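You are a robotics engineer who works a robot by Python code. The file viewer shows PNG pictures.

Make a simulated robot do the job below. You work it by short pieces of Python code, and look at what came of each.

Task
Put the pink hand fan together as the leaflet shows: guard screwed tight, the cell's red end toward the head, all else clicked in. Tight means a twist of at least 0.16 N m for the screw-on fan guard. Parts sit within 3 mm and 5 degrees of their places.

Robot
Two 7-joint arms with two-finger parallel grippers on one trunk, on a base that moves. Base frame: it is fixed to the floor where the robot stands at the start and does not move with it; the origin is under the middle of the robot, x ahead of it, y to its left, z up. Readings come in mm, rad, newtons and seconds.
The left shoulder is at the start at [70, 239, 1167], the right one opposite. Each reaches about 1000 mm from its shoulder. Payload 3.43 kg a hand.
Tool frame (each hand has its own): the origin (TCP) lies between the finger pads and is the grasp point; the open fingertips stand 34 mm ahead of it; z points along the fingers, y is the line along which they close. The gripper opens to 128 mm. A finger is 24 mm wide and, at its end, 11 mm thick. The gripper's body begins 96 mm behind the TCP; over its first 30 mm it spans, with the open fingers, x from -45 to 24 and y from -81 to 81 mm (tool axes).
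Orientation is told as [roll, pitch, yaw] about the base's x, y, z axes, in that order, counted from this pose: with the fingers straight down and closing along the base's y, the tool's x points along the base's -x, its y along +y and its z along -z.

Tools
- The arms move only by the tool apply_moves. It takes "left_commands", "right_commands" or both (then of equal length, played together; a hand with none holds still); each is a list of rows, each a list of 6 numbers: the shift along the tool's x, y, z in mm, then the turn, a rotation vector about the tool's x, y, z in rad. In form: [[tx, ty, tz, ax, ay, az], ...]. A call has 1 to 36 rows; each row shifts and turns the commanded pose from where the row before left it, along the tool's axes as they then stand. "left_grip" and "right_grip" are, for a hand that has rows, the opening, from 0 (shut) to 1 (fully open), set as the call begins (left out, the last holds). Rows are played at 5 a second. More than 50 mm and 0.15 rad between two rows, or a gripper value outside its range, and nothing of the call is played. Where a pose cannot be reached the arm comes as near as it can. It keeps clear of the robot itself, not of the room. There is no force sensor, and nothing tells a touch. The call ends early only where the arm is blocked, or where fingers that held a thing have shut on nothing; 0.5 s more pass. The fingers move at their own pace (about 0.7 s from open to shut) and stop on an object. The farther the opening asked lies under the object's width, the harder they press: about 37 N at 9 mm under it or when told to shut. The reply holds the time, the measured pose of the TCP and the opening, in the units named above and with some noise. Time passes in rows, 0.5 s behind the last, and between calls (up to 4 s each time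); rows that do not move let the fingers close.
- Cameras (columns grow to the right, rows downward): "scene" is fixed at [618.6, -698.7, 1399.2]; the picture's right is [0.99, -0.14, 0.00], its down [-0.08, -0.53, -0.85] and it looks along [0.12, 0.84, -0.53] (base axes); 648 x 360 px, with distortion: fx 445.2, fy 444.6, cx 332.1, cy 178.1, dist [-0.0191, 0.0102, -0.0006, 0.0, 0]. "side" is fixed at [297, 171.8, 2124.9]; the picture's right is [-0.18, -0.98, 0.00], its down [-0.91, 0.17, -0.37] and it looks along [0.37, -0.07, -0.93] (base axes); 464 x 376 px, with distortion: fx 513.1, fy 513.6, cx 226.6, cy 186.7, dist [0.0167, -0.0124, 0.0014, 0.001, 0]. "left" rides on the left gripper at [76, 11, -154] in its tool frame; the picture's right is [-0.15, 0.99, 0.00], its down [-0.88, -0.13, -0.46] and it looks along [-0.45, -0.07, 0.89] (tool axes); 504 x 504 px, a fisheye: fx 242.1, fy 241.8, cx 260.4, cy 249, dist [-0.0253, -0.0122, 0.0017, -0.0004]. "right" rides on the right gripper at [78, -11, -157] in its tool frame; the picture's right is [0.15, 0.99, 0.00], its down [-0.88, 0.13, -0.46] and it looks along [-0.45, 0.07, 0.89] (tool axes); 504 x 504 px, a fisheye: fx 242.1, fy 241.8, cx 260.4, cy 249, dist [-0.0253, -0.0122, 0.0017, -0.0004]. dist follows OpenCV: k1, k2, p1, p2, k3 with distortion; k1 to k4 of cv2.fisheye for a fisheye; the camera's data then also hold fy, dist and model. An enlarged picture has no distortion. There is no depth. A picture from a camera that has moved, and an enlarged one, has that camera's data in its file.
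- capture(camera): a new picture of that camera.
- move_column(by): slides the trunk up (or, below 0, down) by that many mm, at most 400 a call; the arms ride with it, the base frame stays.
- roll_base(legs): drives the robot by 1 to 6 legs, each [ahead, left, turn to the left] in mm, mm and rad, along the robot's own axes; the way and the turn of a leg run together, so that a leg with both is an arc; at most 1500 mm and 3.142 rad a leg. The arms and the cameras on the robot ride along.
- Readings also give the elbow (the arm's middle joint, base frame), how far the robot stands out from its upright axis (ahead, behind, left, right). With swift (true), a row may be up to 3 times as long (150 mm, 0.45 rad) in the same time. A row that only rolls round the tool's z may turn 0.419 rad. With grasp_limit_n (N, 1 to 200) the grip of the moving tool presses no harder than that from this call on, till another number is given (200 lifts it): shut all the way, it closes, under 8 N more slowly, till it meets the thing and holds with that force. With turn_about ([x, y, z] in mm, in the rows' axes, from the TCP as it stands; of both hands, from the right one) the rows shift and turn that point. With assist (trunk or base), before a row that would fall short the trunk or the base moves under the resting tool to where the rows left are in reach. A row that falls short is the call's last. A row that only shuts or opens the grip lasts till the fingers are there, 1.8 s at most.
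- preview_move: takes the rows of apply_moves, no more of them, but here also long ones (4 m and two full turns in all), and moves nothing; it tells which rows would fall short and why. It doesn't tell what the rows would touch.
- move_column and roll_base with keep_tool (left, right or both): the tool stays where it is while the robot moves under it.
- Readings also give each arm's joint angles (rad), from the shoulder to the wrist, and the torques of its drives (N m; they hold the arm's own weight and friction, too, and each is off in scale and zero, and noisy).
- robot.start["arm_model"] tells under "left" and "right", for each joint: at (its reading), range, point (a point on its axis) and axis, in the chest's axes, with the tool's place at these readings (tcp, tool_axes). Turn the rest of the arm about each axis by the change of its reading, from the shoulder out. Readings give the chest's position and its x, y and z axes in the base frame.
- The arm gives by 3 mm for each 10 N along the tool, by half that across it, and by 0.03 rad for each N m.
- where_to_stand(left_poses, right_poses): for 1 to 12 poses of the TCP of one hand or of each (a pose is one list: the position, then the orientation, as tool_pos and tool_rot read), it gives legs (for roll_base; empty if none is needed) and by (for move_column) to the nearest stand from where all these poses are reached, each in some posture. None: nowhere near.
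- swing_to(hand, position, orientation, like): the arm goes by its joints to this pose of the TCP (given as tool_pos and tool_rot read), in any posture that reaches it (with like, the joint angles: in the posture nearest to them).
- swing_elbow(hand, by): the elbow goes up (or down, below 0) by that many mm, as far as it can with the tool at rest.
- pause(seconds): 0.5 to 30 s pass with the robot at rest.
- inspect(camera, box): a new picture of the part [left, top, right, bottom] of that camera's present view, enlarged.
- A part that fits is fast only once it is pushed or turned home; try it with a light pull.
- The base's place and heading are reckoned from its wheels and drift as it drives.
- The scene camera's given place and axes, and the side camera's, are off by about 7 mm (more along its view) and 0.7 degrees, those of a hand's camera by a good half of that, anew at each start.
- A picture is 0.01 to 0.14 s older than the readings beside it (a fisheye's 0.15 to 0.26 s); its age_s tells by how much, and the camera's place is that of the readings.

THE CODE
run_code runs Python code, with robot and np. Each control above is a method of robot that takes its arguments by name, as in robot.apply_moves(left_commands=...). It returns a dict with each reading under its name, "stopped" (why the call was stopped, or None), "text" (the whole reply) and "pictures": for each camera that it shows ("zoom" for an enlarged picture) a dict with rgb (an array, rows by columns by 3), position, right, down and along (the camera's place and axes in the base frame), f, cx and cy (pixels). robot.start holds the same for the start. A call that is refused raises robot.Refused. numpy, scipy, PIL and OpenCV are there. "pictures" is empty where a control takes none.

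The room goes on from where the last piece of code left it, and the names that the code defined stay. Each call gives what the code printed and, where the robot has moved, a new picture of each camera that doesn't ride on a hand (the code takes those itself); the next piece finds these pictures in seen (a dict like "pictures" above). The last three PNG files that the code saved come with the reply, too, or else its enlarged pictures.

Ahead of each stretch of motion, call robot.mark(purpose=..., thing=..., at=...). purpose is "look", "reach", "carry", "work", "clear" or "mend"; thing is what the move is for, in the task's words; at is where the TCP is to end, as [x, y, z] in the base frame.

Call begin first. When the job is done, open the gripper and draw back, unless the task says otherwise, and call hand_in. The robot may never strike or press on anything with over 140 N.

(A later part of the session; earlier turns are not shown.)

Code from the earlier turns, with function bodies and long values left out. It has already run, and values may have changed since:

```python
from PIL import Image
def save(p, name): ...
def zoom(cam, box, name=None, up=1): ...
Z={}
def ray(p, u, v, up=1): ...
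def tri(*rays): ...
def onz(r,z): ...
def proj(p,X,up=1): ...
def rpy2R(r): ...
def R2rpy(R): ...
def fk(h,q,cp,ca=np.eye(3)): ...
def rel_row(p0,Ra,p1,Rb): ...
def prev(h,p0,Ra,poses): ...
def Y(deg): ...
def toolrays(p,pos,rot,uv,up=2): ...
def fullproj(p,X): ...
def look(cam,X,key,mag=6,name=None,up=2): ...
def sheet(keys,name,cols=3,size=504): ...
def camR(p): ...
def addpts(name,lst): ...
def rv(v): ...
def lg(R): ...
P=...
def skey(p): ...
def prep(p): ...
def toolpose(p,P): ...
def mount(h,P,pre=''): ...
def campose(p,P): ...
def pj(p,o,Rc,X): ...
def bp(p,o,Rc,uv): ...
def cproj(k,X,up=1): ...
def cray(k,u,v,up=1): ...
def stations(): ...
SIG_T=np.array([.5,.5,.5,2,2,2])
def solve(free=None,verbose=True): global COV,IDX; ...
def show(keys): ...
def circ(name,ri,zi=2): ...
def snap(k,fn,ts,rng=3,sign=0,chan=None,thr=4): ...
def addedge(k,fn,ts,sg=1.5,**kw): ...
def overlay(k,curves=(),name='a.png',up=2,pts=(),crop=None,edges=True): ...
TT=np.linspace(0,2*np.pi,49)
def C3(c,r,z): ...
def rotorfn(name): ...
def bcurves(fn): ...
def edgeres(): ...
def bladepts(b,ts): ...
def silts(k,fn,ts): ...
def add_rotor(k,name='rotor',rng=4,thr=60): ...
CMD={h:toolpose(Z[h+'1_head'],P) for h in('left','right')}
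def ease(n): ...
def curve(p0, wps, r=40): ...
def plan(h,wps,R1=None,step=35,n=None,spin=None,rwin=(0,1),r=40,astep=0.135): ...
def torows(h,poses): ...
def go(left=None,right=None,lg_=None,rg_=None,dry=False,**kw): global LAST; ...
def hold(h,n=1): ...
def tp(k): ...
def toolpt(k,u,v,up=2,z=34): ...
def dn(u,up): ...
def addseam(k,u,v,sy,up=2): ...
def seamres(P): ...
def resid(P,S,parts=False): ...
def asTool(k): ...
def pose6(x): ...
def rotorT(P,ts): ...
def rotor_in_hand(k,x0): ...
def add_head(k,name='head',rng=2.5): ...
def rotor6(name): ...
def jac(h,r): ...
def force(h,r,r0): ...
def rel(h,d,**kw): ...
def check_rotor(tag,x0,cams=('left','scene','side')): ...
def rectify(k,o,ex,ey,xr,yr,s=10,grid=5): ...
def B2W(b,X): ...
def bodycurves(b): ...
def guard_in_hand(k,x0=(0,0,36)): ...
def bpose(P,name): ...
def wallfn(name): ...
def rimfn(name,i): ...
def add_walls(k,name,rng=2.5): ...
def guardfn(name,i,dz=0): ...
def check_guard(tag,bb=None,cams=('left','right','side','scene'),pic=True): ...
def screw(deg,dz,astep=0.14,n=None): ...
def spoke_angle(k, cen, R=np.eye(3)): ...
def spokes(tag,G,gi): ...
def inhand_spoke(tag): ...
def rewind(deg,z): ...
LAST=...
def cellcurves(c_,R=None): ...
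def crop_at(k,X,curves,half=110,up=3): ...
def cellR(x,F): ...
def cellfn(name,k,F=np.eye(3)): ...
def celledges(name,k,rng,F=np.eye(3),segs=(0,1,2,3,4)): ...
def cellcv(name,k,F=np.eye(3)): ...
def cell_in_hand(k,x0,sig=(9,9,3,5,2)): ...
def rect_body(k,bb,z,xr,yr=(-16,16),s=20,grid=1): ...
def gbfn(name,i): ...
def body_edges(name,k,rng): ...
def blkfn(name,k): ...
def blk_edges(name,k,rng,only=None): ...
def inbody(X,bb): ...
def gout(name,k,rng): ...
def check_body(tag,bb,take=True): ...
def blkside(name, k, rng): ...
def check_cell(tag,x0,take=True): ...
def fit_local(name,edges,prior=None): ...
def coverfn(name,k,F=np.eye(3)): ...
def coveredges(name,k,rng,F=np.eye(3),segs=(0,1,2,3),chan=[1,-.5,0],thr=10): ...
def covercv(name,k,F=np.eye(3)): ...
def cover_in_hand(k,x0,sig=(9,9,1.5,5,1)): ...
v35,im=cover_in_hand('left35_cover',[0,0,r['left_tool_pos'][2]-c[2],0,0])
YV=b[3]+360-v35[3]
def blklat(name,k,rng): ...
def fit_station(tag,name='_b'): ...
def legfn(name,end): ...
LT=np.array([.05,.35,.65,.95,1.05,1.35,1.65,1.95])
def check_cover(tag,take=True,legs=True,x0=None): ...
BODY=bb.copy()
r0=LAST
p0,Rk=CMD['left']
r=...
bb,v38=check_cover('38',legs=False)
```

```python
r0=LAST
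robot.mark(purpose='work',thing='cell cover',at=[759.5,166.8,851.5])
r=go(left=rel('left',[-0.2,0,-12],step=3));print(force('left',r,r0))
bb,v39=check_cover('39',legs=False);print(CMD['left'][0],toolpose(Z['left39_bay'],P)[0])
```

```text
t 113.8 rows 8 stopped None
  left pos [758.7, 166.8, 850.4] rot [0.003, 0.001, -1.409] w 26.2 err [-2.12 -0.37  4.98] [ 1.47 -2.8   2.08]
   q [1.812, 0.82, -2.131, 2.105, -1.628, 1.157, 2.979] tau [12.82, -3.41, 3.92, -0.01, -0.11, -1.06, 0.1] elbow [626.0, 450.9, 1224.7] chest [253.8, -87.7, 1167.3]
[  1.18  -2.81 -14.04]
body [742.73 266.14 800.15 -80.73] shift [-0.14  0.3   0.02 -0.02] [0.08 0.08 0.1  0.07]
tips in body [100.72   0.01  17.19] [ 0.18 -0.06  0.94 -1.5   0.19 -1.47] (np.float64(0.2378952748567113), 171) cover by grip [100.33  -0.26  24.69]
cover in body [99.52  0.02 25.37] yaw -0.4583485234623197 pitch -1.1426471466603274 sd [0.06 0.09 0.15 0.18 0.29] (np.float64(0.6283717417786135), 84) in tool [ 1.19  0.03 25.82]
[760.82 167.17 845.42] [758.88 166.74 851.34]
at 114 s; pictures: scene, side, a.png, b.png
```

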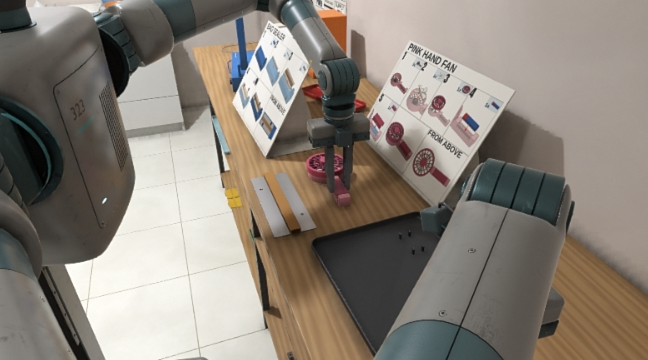

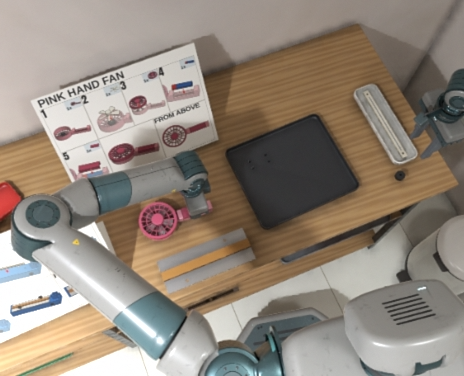

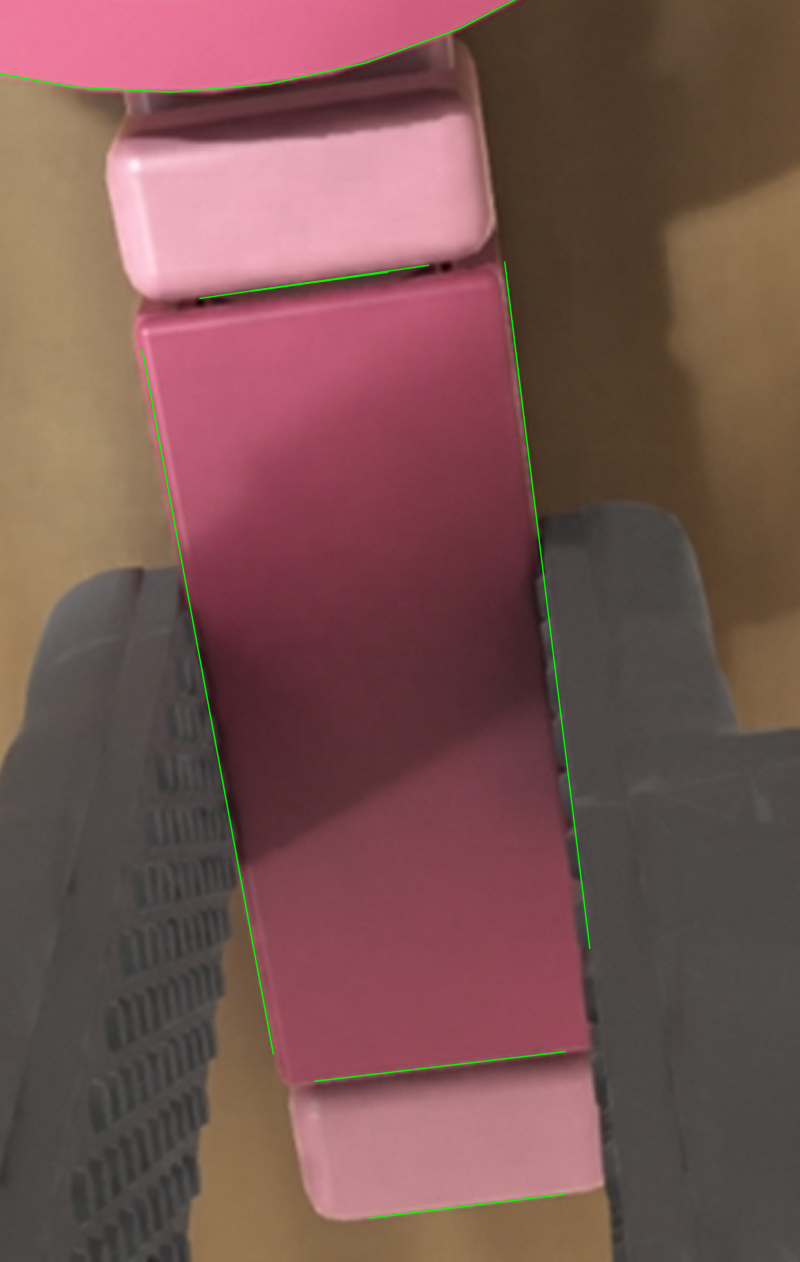

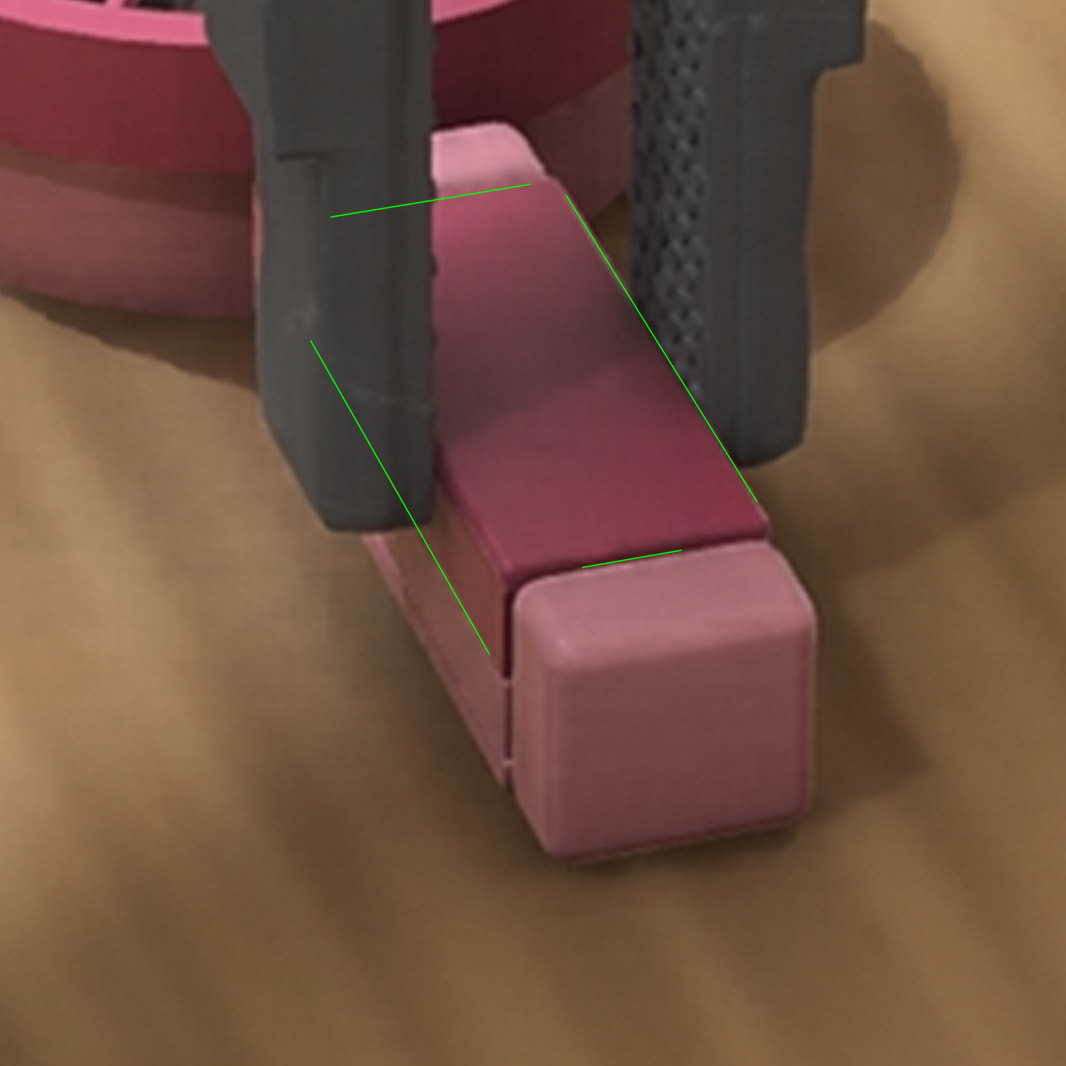

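```python
BODY=bb.copy()
r=go(left=rel('left',[0,0,9.5],step=3.5));print(force('left',r,r0))
BC=B2W(BODY,[95,0,18])[0]
look('left',BC,'left40_bay',mag=4);look('scene',BC,'scene40_bay')
Image.fromarray(np.hstack([overlay(k,[],None,2,crop=(150,100,850,1008)) for k in('left39_bay','left40_bay')])).save('a.png')
Image.fromarray(np.hstack([overlay(k,bodycurves(BODY)[-1:],None,3,crop=(600,200,1400,1000)) for k in('scene39_bay','scene40_bay')])).save('b.png')
```

```text
t 115.3 rows 6 stopped None
  left pos [760.0, 167.8, 853.4] rot [0.0, -0.004, -1.41] w 26.2 err [-0.82  0.63 -1.52] [-3.95 -0.64  1.08]
   q [1.817, 0.826, -2.126, 2.11, -1.621, 1.162, 2.978] tau [20.16, -1.21, 7.34, 0.57, 0.17, -0.21, -0.08] elbow [624.5, 449.8, 1227.0] chest [254.8, -88.0, 1167.1]
[-1.11  0.15  3.08]
at 115 s; pictures: scene, side, a.png, b.png
```

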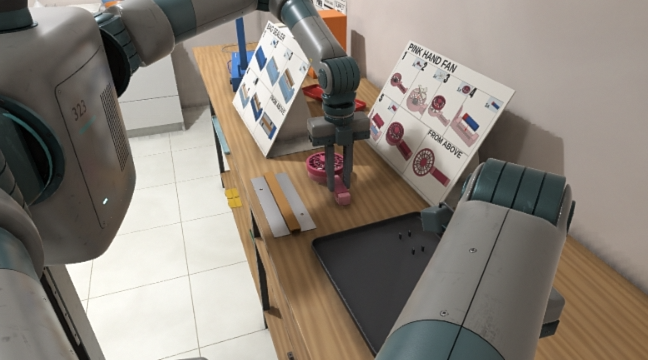

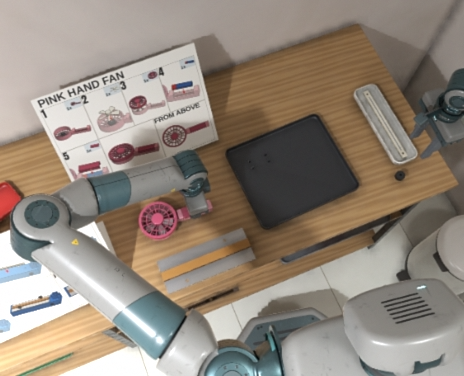

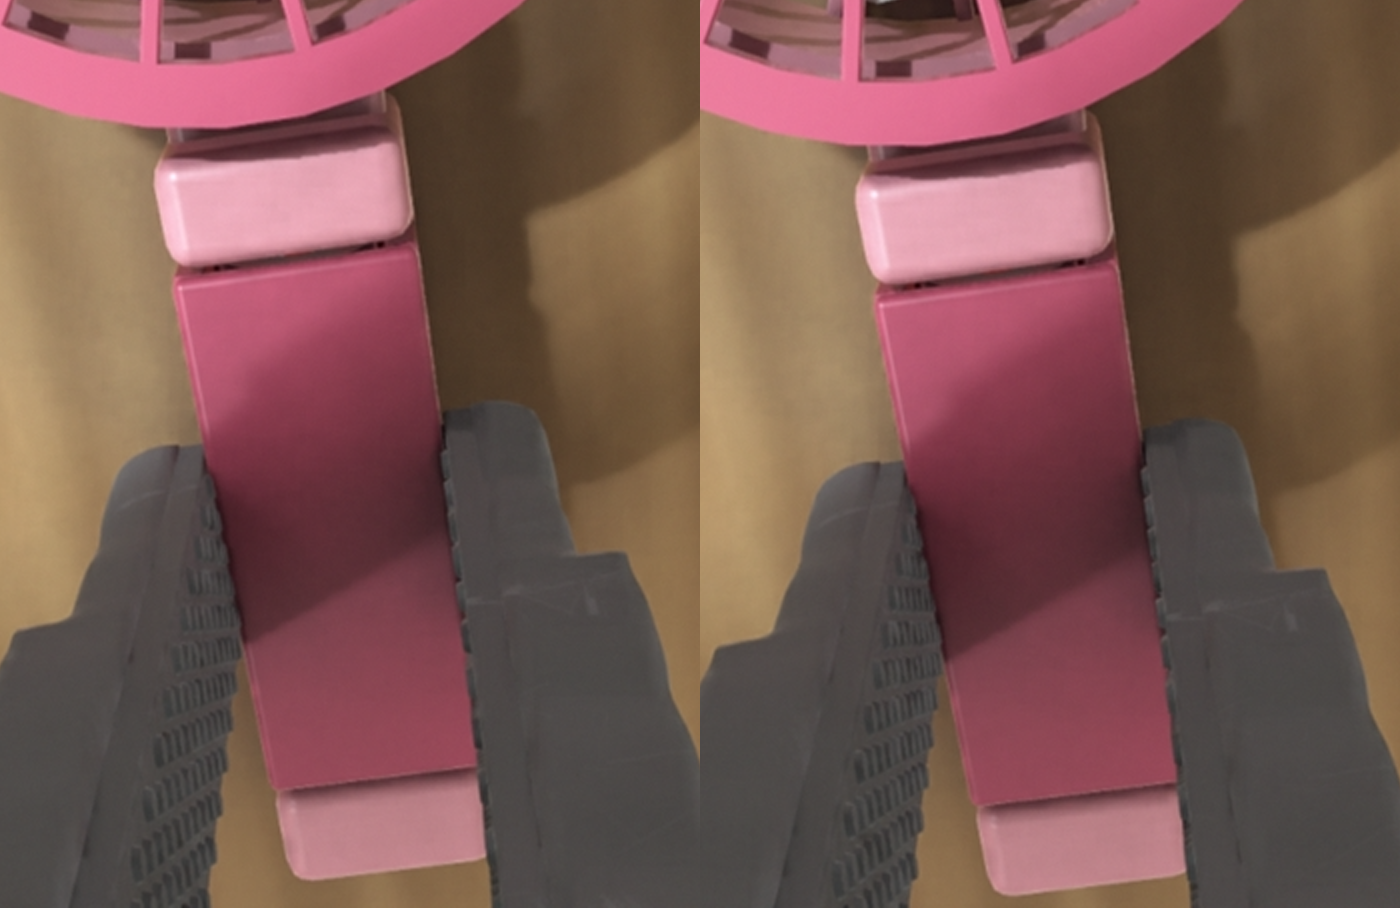

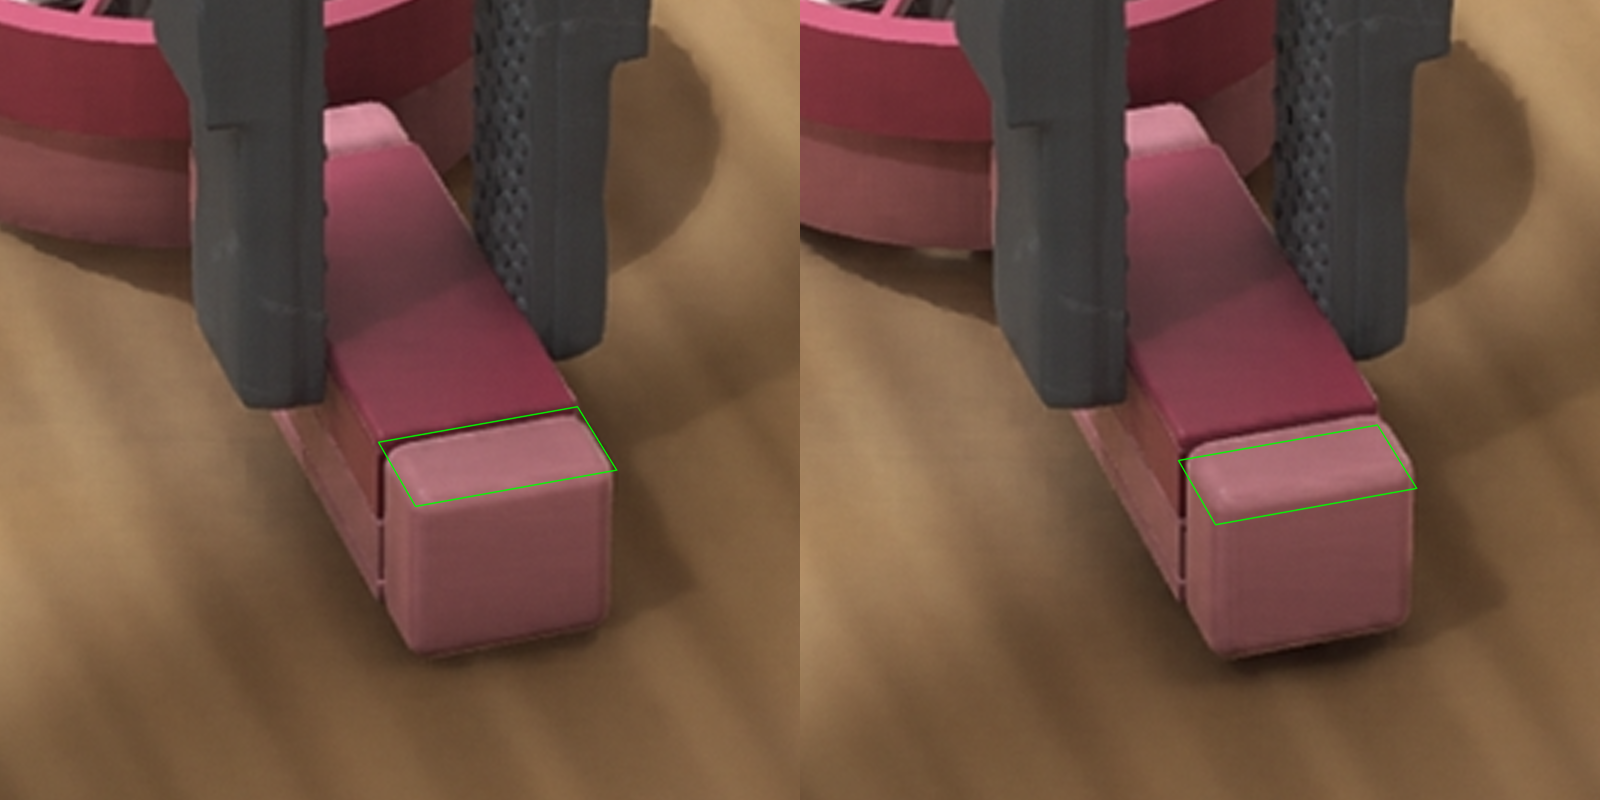

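```python
go(left=rel('left',[0,0,-4.4],step=2.5))
robot.mark(purpose='clear',thing='pink hand fan',at=[700,150,1020])
go(left=hold('left'),lg_=70)
p0=CMD['left'][0]
pl=plan('left',[[p0[0],p0[1],930],[700,150,1020]],Y(262),step=32,r=40,rwin=(0.1,1))
if 'every row' in go(left=pl,dry=True): go(left=pl,lg_=128)
bb=check_body('41',BODY);P.pop('_b')
G=B2W(bb,P['gb'])[0]
print('spokes vs body now',[(spoke_angle(k,G)-bb[3])%20 for k in('scene41_head','side41_head')],'after tightening',(spoke_angle('scene24_head',B2W(P['body2'],P['gb'])[0])-P['body2'][3])%20,'under torque',(5.09+82.2)%20)
look('scene',B2W(bb,[60,0,18])[0],'scene41',name='a.png');look('left',B2W(bb,[50,0,18])[0],'left41',mag=3,name='b.png')
zoom('side',[100,105,215,180],'c.png',2)
```

```text
t 116.1 rows 2 stopped None
  left pos [759.4, 166.7, 852.1] rot [0.004, -0.002, -1.411] w 26.2 err [-1.42 -0.47  1.58] [-1.34 -4.27  0.09]
   q [1.812, 0.822, -2.128, 2.108, -1.63, 1.161, 2.981] tau [17.3, -1.87, 6.08, 1.23, 0.31, -0.51, -0.04] elbow [625.1, 446.7, 1228.5] chest [254.6, -88.1, 1167.2]
t 116.7 rows 1 stopped None
  left pos [758.1, 166.2, 851.2] rot [0.002, 0.0, -1.411] w 69.7 err [-2.72 -0.97  0.68] [ 0.32 -1.97  0.08]
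   q [1.81, 0.822, -2.128, 2.108, -1.63, 1.159, 2.981] tau [18.44, -1.58, 6.49, 0.02, 0.22, -0.47, -0.11] elbow [627.3, 446.7, 1222.5] chest [254.7, -88.0, 1167.1]
9 rows: every row is in reach
t 118.9 rows 9 stopped None
  left pos [698.7, 150.6, 1019.0] rot [0.007, -0.002, -1.707] w 128.1 err [-1.3  0.6 -1. ] [-2.94 -6.66  3.43]
   q [2.128, 0.878, -1.97, 2.293, -1.288, 1.375, 2.751] tau [16.22, -5.18, 5.91, -2.66, 0.18, -0.27, 0.02] elbow [576.7, 463.6, 1310.5] chest [255.4, -87.2, 1165.1]
body [742.99 265.8  800.17 -80.74] shift [ 0.26 -0.35  0.02 -0.01] [0.07 0.08 0.09 0.07]
spokes vs body now [np.float64(6.922410894074659), np.float64(6.872635236465513)] after tightening 6.914715953774433 under torque 7.290000000000006
at 119 s; pictures: scene, side, a.png, b.png, c.png
```

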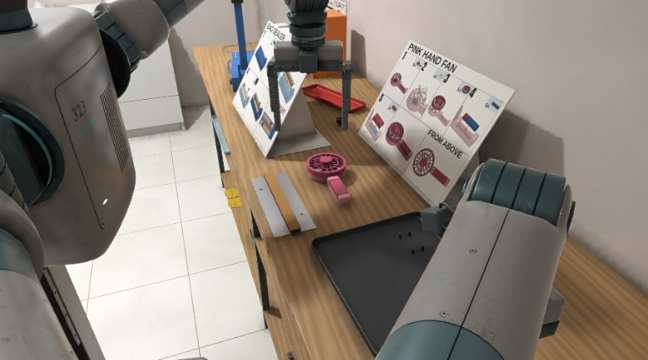

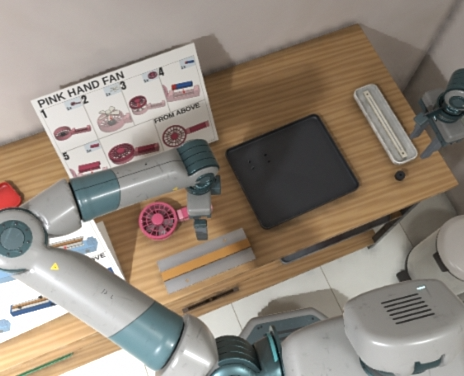

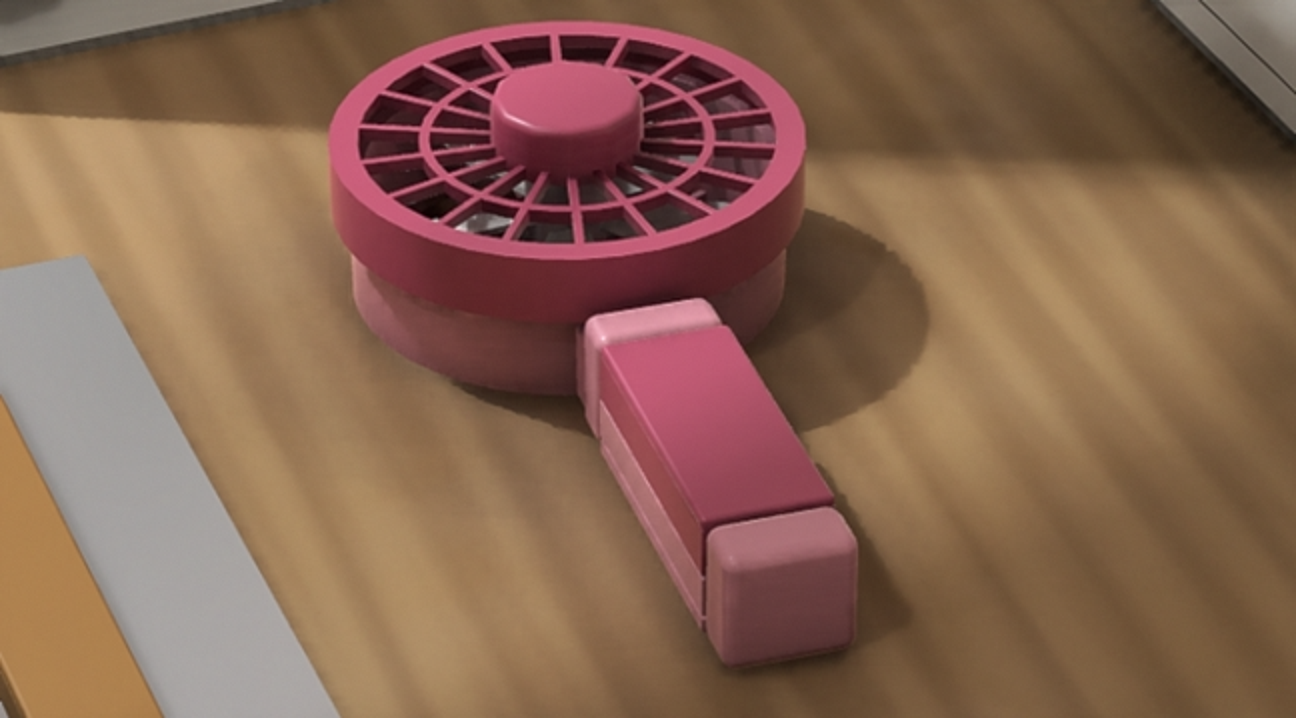

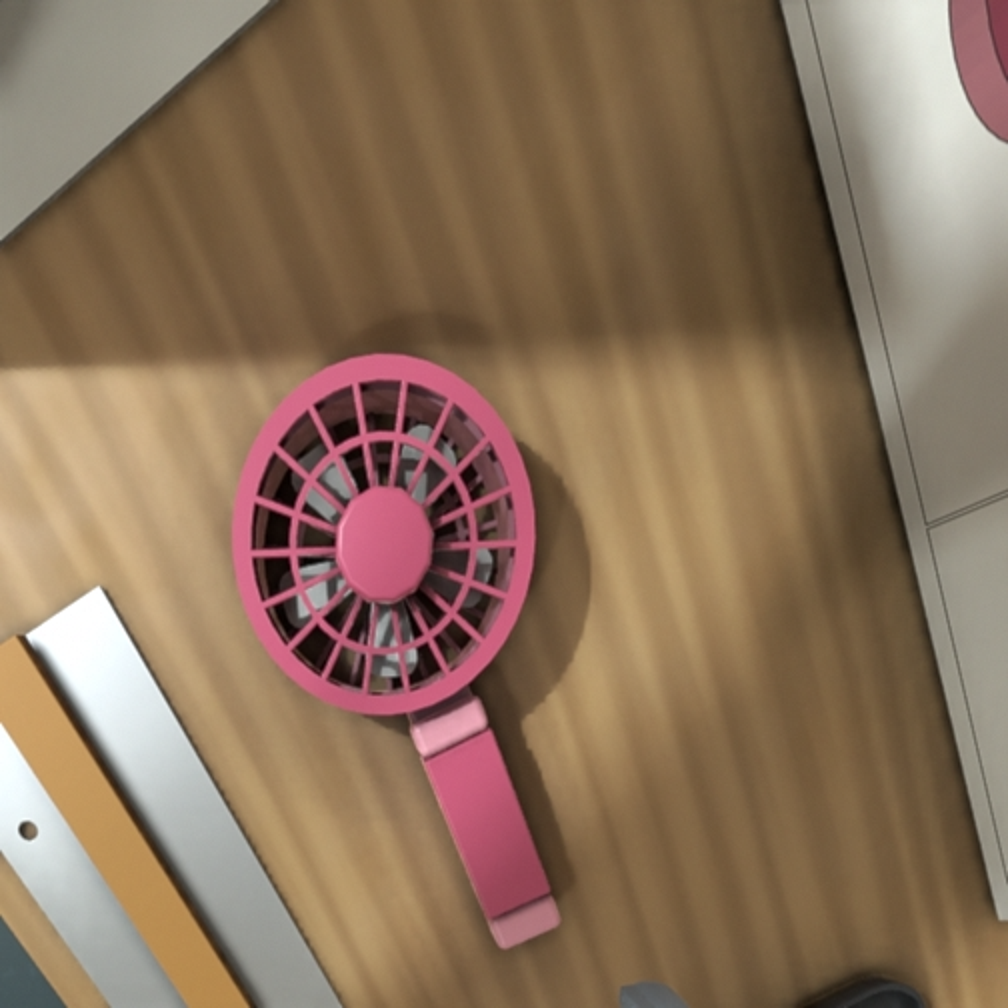

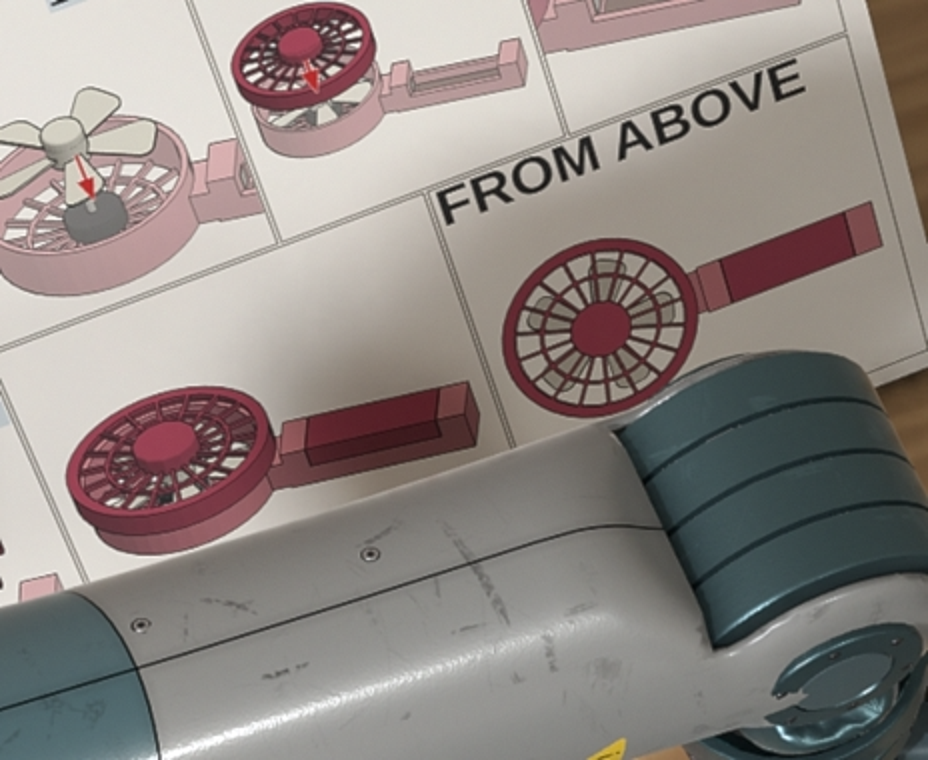

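Request:
hand_in()

```text
Handed in.
```

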